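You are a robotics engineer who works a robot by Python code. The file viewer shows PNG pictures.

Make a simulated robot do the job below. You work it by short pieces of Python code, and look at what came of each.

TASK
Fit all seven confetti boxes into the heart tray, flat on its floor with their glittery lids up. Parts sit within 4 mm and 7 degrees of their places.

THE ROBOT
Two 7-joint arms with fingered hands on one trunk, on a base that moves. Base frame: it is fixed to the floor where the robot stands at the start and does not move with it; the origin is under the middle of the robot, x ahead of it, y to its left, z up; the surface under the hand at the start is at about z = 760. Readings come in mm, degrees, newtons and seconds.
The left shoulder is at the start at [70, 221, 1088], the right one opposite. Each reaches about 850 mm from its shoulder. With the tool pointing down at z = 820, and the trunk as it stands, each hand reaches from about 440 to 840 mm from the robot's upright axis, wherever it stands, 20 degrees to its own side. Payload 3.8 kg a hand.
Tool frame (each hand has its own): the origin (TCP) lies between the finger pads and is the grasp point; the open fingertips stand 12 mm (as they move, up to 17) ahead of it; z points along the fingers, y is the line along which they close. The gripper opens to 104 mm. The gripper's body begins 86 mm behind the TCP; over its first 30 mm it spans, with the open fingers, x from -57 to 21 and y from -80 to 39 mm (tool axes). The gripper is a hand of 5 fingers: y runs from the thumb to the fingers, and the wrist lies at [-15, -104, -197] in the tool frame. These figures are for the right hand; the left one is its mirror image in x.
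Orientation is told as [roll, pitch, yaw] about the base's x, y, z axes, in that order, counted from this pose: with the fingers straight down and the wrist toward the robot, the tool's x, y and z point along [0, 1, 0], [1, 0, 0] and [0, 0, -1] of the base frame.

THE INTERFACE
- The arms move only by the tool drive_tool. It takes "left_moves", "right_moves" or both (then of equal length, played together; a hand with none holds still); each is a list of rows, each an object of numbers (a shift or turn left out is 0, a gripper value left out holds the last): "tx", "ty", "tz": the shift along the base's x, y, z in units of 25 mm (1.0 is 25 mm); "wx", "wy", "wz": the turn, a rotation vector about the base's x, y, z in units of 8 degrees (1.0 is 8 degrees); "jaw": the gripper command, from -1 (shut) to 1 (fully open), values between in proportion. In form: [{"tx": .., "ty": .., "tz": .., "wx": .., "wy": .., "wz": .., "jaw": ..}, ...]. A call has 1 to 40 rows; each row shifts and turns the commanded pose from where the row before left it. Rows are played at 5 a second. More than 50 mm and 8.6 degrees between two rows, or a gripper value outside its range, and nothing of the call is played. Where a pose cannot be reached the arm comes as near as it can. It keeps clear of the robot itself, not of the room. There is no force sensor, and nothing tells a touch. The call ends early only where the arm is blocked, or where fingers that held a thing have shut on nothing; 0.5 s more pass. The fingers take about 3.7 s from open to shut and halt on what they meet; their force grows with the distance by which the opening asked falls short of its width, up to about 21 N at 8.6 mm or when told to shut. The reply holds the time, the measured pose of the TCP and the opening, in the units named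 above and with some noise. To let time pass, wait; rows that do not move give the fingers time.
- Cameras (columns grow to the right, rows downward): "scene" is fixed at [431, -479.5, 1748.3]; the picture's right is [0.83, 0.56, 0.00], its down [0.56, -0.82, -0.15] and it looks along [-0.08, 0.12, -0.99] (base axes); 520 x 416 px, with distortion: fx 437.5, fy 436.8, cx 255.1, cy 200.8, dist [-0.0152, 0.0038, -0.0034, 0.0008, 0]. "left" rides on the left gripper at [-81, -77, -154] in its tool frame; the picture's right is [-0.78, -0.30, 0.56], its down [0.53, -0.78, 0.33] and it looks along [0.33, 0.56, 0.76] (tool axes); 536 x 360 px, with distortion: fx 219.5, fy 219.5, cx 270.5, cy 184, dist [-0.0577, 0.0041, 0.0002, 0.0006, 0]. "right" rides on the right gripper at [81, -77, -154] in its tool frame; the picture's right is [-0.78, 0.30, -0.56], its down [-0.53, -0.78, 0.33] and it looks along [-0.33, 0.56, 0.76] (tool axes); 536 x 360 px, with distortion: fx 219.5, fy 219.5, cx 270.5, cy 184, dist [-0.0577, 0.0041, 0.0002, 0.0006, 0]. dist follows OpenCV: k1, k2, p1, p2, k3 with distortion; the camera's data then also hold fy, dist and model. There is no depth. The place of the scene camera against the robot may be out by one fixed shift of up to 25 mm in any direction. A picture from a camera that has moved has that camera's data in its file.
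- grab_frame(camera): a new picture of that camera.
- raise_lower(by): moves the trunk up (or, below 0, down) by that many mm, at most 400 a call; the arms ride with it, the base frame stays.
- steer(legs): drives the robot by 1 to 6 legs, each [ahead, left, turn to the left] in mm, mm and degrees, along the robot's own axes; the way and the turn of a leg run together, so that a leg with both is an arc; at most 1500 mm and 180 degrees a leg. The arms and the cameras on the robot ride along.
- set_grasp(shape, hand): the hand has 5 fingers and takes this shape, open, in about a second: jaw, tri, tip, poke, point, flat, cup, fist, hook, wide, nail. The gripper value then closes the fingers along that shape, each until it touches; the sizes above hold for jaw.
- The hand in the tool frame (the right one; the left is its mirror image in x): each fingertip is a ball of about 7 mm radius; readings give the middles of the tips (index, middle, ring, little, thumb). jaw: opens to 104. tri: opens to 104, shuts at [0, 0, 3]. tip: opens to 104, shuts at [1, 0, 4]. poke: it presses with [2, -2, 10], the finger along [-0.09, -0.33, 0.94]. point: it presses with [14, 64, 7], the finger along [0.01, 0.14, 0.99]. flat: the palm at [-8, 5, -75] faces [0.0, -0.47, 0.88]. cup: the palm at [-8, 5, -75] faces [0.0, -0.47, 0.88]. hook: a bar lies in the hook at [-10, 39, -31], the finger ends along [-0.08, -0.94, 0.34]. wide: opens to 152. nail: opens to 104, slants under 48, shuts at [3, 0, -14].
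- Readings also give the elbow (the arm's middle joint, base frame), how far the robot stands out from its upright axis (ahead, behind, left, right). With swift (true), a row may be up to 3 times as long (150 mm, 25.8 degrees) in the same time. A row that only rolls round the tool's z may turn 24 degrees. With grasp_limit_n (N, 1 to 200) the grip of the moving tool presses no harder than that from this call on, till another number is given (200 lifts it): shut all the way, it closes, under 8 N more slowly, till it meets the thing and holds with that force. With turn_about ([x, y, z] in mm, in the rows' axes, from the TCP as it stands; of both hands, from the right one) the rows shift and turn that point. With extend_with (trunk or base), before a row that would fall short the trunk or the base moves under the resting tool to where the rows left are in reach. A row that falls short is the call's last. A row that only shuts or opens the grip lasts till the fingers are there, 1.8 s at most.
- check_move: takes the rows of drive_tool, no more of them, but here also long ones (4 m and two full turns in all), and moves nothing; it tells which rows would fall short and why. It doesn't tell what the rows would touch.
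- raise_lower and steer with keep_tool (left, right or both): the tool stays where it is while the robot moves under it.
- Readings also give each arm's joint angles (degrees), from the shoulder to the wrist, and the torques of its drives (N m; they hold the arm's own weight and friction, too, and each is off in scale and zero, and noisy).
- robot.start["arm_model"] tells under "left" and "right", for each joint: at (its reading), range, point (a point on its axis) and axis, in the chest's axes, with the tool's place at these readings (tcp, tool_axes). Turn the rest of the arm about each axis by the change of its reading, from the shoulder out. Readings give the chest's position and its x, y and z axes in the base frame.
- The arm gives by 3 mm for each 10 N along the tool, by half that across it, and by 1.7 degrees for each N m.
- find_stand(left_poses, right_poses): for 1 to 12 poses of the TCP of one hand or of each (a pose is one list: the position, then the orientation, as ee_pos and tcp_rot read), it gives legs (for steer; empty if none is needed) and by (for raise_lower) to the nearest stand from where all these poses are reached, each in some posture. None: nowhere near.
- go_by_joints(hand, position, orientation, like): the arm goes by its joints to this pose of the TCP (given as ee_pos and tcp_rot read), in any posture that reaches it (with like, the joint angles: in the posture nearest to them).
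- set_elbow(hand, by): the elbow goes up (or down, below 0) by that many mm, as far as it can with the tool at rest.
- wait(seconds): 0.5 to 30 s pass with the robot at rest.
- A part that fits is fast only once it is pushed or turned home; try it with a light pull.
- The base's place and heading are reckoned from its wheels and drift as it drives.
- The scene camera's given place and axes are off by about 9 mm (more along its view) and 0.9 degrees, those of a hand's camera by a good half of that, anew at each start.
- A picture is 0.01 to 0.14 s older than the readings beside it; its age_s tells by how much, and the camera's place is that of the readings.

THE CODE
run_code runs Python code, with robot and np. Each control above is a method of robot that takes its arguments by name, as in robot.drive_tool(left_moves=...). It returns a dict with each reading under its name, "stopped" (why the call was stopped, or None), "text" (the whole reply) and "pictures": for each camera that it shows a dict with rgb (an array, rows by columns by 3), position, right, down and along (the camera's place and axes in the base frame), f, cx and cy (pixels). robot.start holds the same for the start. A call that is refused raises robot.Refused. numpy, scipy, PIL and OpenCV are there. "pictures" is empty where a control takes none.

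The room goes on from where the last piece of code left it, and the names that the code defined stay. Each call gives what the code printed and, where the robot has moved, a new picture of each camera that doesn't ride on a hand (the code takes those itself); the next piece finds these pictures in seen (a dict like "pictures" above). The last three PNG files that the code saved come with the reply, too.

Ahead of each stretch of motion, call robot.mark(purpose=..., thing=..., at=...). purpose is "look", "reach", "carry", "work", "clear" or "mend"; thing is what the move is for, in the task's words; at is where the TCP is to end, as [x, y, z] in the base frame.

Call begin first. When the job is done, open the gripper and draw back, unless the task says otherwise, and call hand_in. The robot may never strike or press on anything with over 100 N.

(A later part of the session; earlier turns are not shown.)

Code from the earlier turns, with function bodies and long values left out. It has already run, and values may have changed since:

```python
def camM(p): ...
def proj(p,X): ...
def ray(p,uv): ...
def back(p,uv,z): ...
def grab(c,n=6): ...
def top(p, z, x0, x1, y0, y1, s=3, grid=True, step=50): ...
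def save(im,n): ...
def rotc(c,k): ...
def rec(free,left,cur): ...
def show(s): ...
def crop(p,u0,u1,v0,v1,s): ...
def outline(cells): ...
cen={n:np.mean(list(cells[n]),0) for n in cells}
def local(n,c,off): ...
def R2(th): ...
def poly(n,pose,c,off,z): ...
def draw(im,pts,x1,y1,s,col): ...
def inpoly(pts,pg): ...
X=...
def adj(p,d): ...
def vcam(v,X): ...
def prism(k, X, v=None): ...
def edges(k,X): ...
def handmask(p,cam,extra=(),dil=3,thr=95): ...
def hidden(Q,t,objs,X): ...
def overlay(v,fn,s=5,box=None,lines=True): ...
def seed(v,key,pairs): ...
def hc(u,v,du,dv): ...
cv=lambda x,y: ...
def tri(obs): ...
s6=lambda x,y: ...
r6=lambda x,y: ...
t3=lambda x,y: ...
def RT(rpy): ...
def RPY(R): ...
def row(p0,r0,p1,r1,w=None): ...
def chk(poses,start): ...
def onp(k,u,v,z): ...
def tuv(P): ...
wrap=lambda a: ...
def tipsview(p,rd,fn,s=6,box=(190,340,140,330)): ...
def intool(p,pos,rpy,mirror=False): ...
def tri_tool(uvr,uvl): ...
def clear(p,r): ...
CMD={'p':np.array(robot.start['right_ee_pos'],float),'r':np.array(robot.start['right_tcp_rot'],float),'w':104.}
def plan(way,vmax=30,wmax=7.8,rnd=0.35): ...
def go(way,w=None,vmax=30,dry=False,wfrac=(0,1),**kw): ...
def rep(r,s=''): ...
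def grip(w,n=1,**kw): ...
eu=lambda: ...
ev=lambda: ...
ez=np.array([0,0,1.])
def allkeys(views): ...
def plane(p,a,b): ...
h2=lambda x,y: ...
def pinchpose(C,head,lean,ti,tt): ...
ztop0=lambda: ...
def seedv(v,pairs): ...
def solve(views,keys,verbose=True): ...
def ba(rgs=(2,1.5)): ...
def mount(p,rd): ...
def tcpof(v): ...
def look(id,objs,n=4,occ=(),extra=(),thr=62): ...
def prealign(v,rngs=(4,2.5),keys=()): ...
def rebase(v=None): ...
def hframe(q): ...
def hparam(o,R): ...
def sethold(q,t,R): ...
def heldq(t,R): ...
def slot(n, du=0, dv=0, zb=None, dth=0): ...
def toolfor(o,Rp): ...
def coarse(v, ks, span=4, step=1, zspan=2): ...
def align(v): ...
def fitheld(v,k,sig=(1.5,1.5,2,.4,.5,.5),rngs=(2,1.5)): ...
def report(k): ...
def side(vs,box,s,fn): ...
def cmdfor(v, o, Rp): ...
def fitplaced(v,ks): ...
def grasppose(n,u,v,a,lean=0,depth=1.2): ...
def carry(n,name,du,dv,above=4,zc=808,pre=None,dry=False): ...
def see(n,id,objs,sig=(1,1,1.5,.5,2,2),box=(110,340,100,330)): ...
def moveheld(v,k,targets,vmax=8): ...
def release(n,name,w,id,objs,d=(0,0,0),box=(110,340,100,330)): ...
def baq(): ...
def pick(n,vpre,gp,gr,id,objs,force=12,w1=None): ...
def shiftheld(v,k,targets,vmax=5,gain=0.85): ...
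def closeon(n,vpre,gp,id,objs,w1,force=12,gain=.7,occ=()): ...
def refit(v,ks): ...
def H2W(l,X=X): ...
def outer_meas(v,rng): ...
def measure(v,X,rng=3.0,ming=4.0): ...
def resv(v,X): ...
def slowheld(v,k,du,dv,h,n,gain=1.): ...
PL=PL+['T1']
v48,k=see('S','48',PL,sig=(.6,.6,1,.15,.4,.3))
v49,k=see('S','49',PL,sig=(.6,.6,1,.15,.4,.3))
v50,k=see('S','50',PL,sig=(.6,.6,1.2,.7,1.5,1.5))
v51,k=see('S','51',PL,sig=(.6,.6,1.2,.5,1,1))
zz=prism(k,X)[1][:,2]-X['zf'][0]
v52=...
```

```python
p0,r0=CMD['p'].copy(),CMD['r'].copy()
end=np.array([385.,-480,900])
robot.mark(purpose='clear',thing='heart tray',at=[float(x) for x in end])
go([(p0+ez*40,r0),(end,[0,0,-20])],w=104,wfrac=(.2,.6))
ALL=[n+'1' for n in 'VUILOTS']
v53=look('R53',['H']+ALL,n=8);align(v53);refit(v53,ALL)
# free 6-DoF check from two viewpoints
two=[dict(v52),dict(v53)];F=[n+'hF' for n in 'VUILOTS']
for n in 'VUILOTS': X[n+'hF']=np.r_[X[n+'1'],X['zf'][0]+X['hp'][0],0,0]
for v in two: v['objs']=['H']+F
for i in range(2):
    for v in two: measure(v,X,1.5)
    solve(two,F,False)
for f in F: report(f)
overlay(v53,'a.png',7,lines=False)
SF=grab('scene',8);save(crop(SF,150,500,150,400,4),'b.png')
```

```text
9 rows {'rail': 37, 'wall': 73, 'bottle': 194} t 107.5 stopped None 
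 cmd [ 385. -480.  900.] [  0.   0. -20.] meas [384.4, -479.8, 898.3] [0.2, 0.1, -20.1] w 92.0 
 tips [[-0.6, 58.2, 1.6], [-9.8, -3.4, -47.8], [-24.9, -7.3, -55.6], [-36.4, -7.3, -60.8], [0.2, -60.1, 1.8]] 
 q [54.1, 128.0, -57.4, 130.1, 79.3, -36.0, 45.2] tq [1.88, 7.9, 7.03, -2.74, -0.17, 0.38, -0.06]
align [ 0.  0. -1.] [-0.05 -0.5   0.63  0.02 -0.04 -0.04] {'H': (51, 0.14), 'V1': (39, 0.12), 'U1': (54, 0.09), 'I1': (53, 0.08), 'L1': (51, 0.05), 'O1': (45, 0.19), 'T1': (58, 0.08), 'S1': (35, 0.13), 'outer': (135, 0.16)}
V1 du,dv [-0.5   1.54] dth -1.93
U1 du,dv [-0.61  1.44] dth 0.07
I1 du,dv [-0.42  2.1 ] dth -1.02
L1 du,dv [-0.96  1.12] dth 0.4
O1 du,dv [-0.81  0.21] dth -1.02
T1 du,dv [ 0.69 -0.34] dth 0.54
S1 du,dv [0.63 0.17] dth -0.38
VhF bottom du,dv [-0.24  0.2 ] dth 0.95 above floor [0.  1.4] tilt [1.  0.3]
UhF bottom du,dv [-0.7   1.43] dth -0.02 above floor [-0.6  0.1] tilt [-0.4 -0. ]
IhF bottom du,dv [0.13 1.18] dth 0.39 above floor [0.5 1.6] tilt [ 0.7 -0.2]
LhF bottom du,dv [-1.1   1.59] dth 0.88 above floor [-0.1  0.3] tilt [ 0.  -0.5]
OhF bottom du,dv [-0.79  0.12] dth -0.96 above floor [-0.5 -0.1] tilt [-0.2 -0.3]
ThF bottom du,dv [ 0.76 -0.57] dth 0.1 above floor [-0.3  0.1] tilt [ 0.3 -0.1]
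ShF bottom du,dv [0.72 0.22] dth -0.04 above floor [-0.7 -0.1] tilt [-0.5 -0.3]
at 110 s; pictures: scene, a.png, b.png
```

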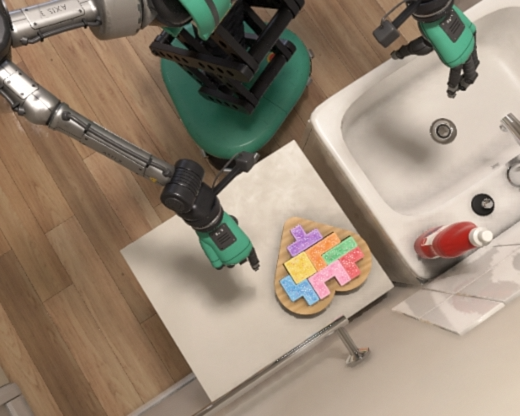

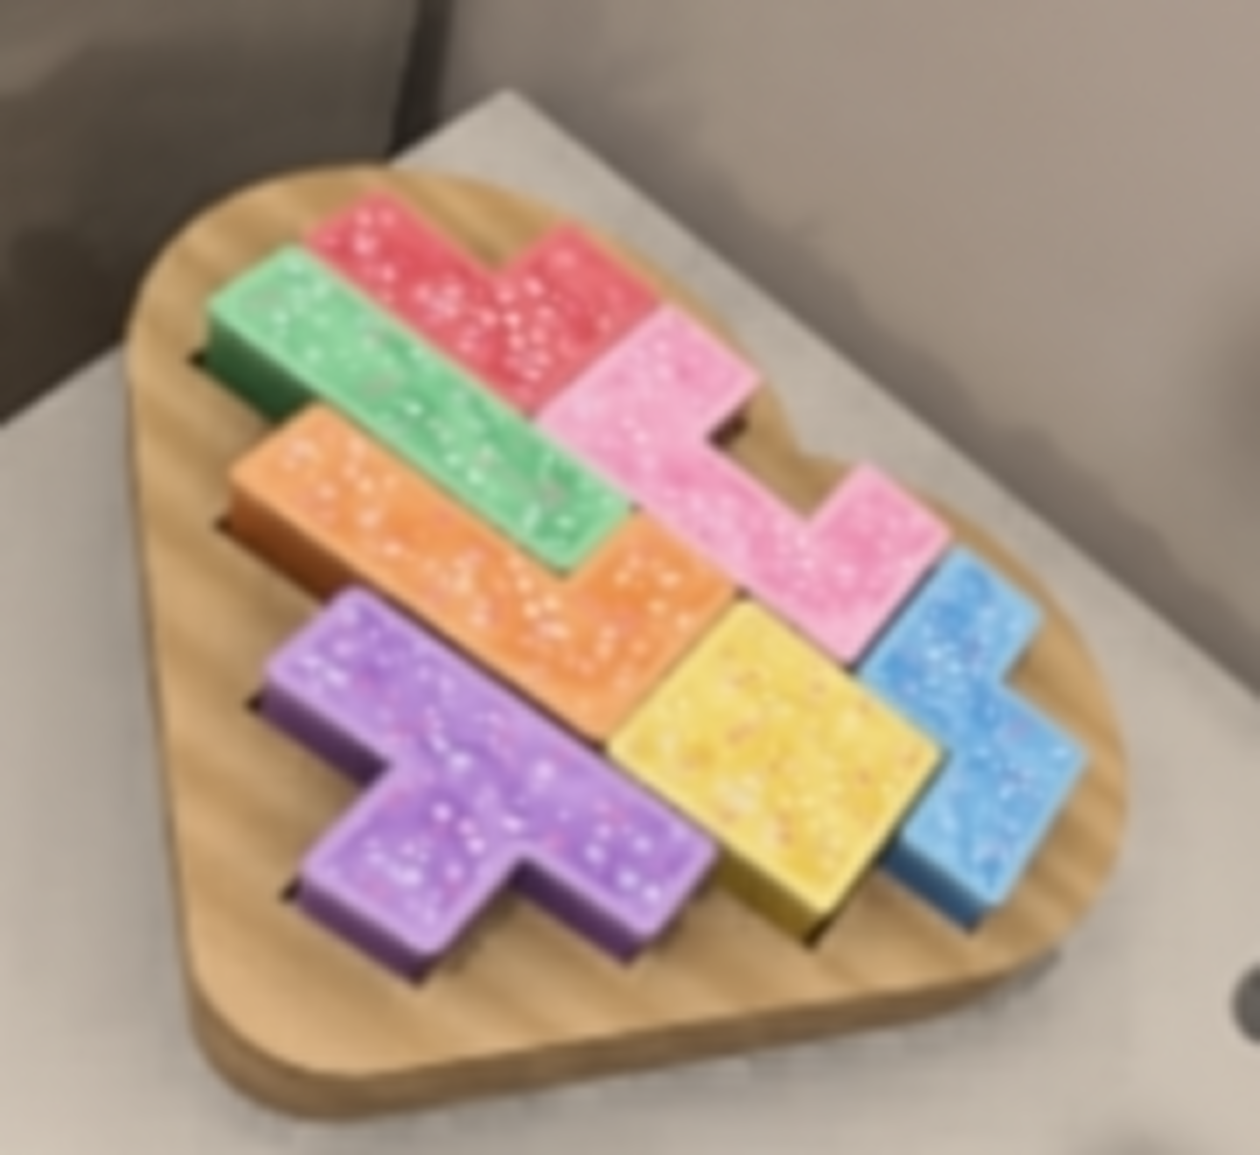

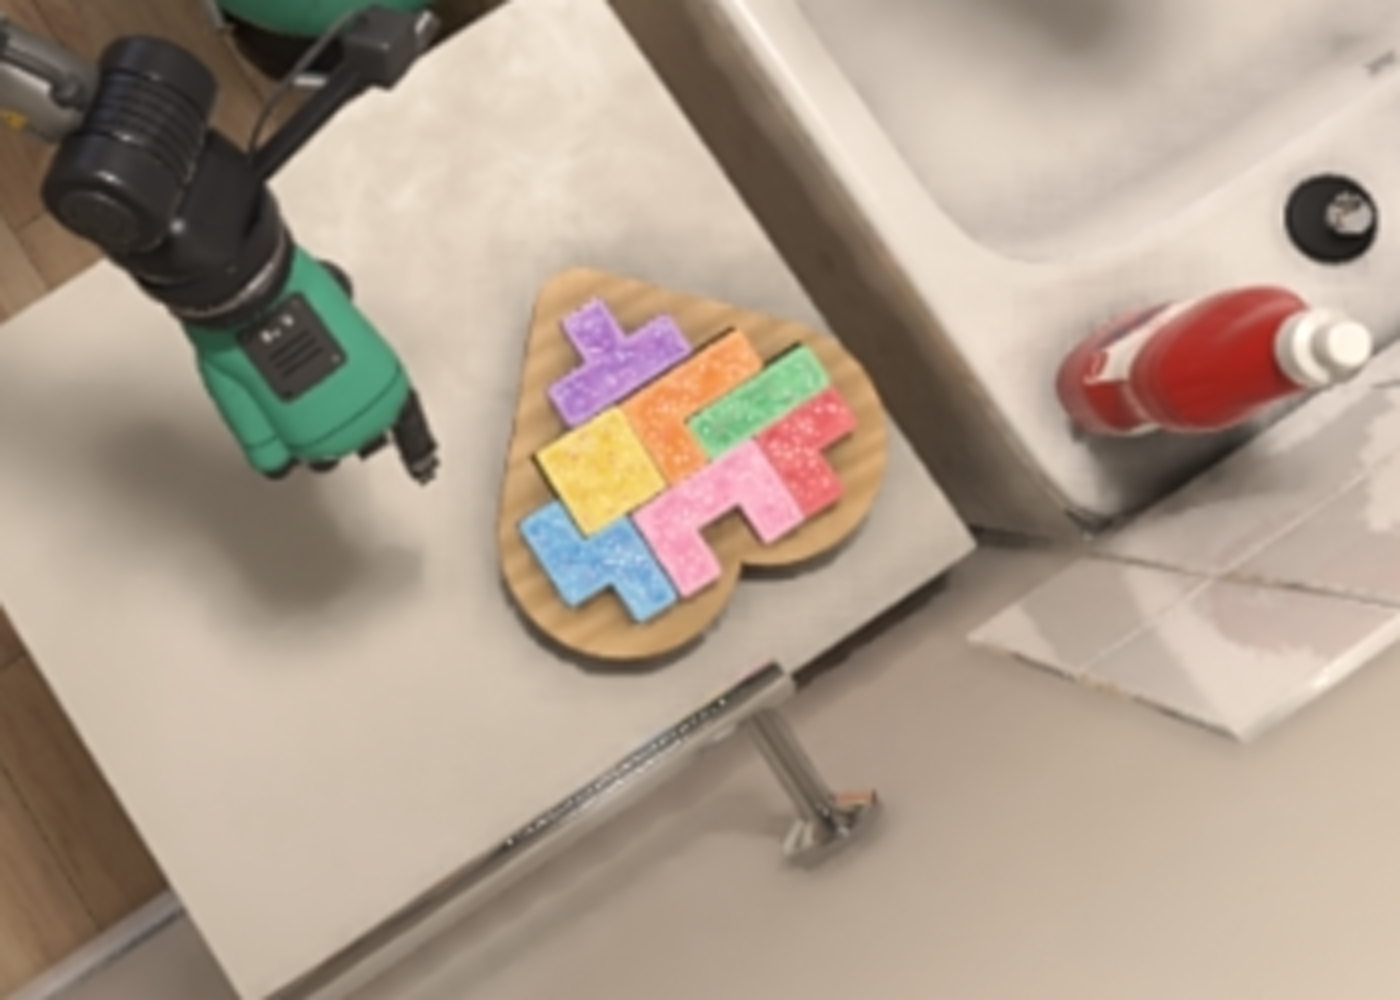

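```python
LF=grab('left',12);vl={'id':'LF','cam':'left','p':LF,'objs':['H']+ALL,'occ':[],'mask':np.zeros((360,536),np.uint8)}
three=[v52,v53,vl]
for n in 'VI':
    X[n+'1']=np.r_[(onp('H',*cen[n],0)+eu()*-.4+ev()*(.9 if n=='V' else 1.7))[:2],X['H'][2]]
for i in range(2):
    for v in three: measure(v,X,1.5)
    solve(three,ALL+['left'],False)
for a in ALL: report(a)
th=[dict(v) for v in three]
for n in 'VUILOTS': X[n+'hF']=np.r_[X[n+'1'],X['zf'][0]+X['hp'][0],0,0]
for v in th: v['objs']=['H']+F
for i in range(2):
    for v in th: measure(v,X,1.5)
    solve(th,F+['v_R52','v_R53'],False)
for f in F: report(f)
overlay(vl,'a.png',10,[440,536,40,170],lines=False);overlay(vl,'b.png',10,[440,536,40,170]);overlay(v53,'c.png',7)
```

```text
V1 du,dv [-0.36  0.8 ] dth 0.01
U1 du,dv [-0.77  1.2 ] dth 0.14
I1 du,dv [-0.44  1.76] dth -0.01
L1 du,dv [-1.12  1.44] dth 0.96
O1 du,dv [-0.92 -0.13] dth -1.0
T1 du,dv [ 0.88 -0.57] dth 0.1
S1 du,dv [ 0.46 -0.14] dth -0.16
VhF bottom du,dv [-0.36  0.44] dth 0.57 above floor [-0.1  0.9] tilt [0.8 0.2]
UhF bottom du,dv [-0.7   1.41] dth -0.05 above floor [-0.6  0. ] tilt [-0.4 -0.1]
IhF bottom du,dv [-0.1   1.42] dth 0.43 above floor [0.1 1.3] tilt [ 0.9 -0.4]
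LhF bottom du,dv [-0.75  1.26] dth 0.19 above floor [-0.9  1.2] tilt [-1.4  0.6]
OhF bottom du,dv [-0.83  0.02] dth -1.02 above floor [-0.5 -0.1] tilt [-0.2 -0.2]
ThF bottom du,dv [ 0.68 -0.66] dth 0.06 above floor [-0.5  0.2] tilt [ 0.5 -0.1]
ShF bottom du,dv [0.67 0.05] dth -0.07 above floor [-0.7  0.1] tilt [-0.6 -0.4]
at 113 s; pictures: a.png, b.png, c.png
```

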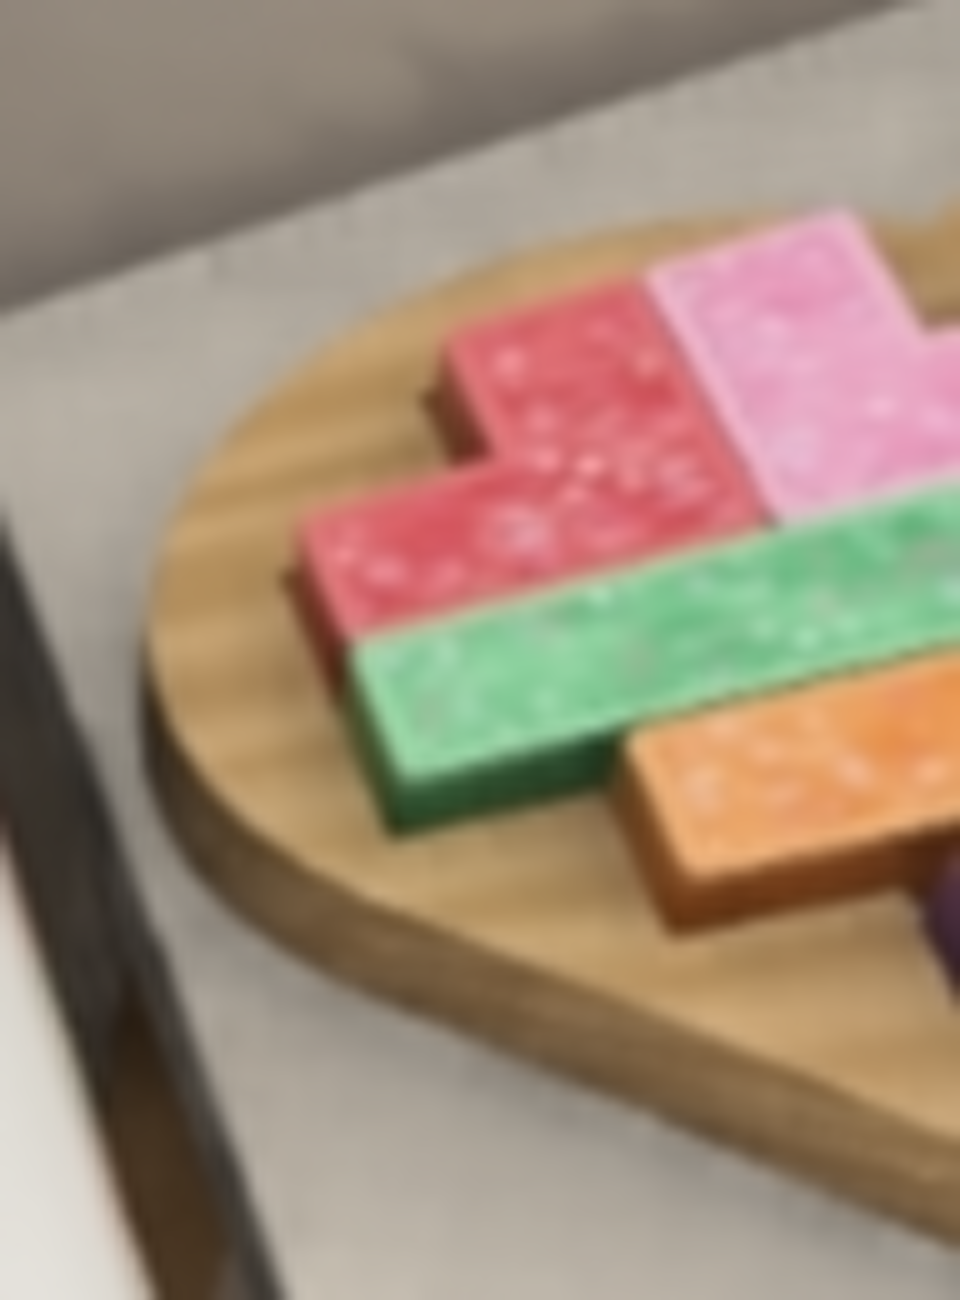

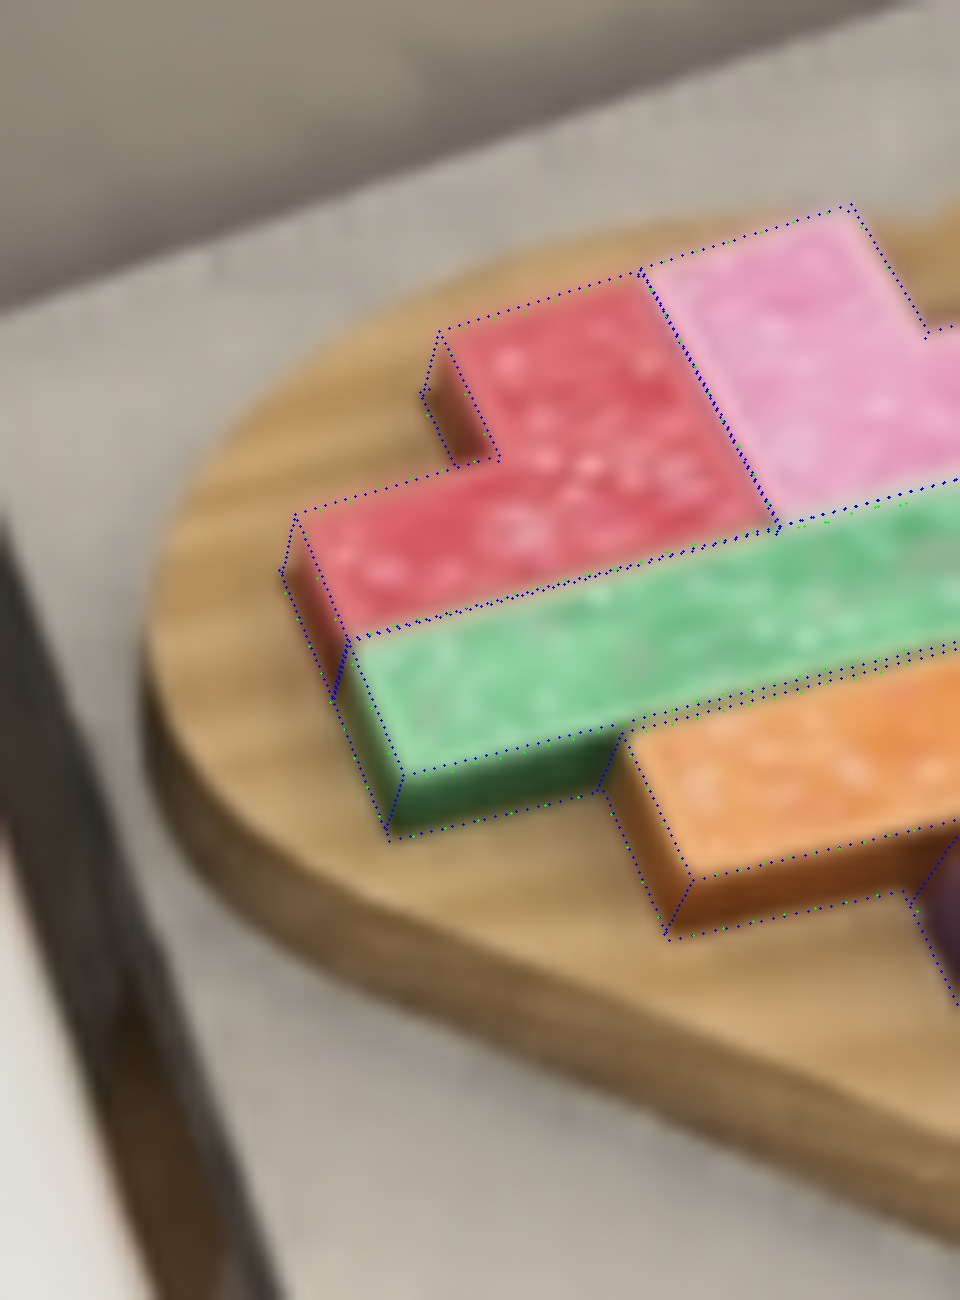

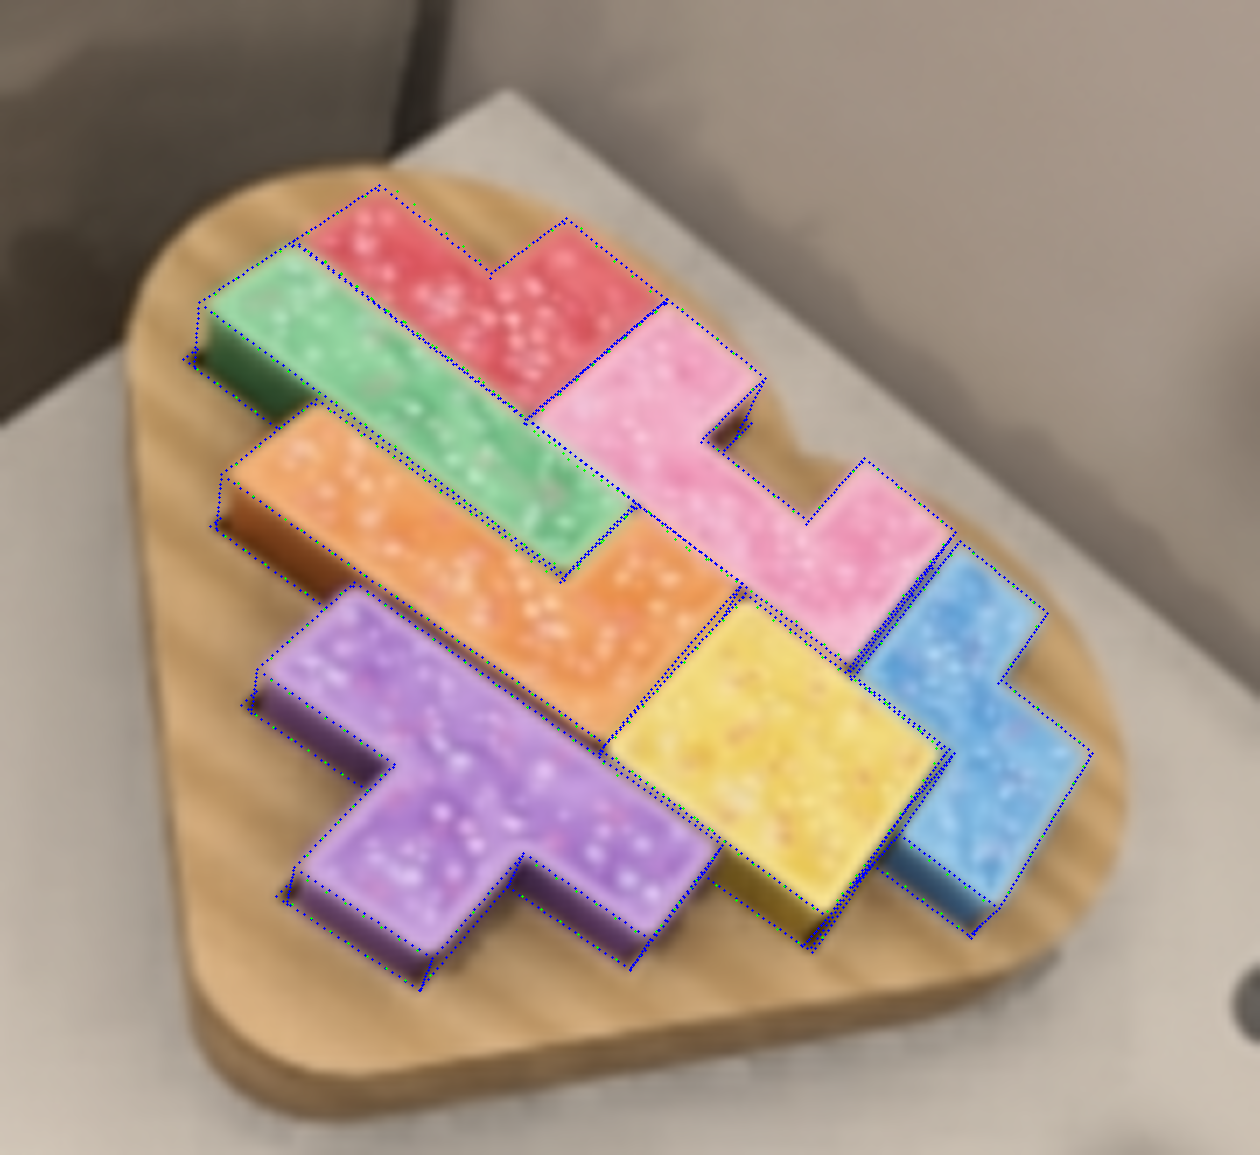

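Request:
hand_in()

```text
Handed in.
```

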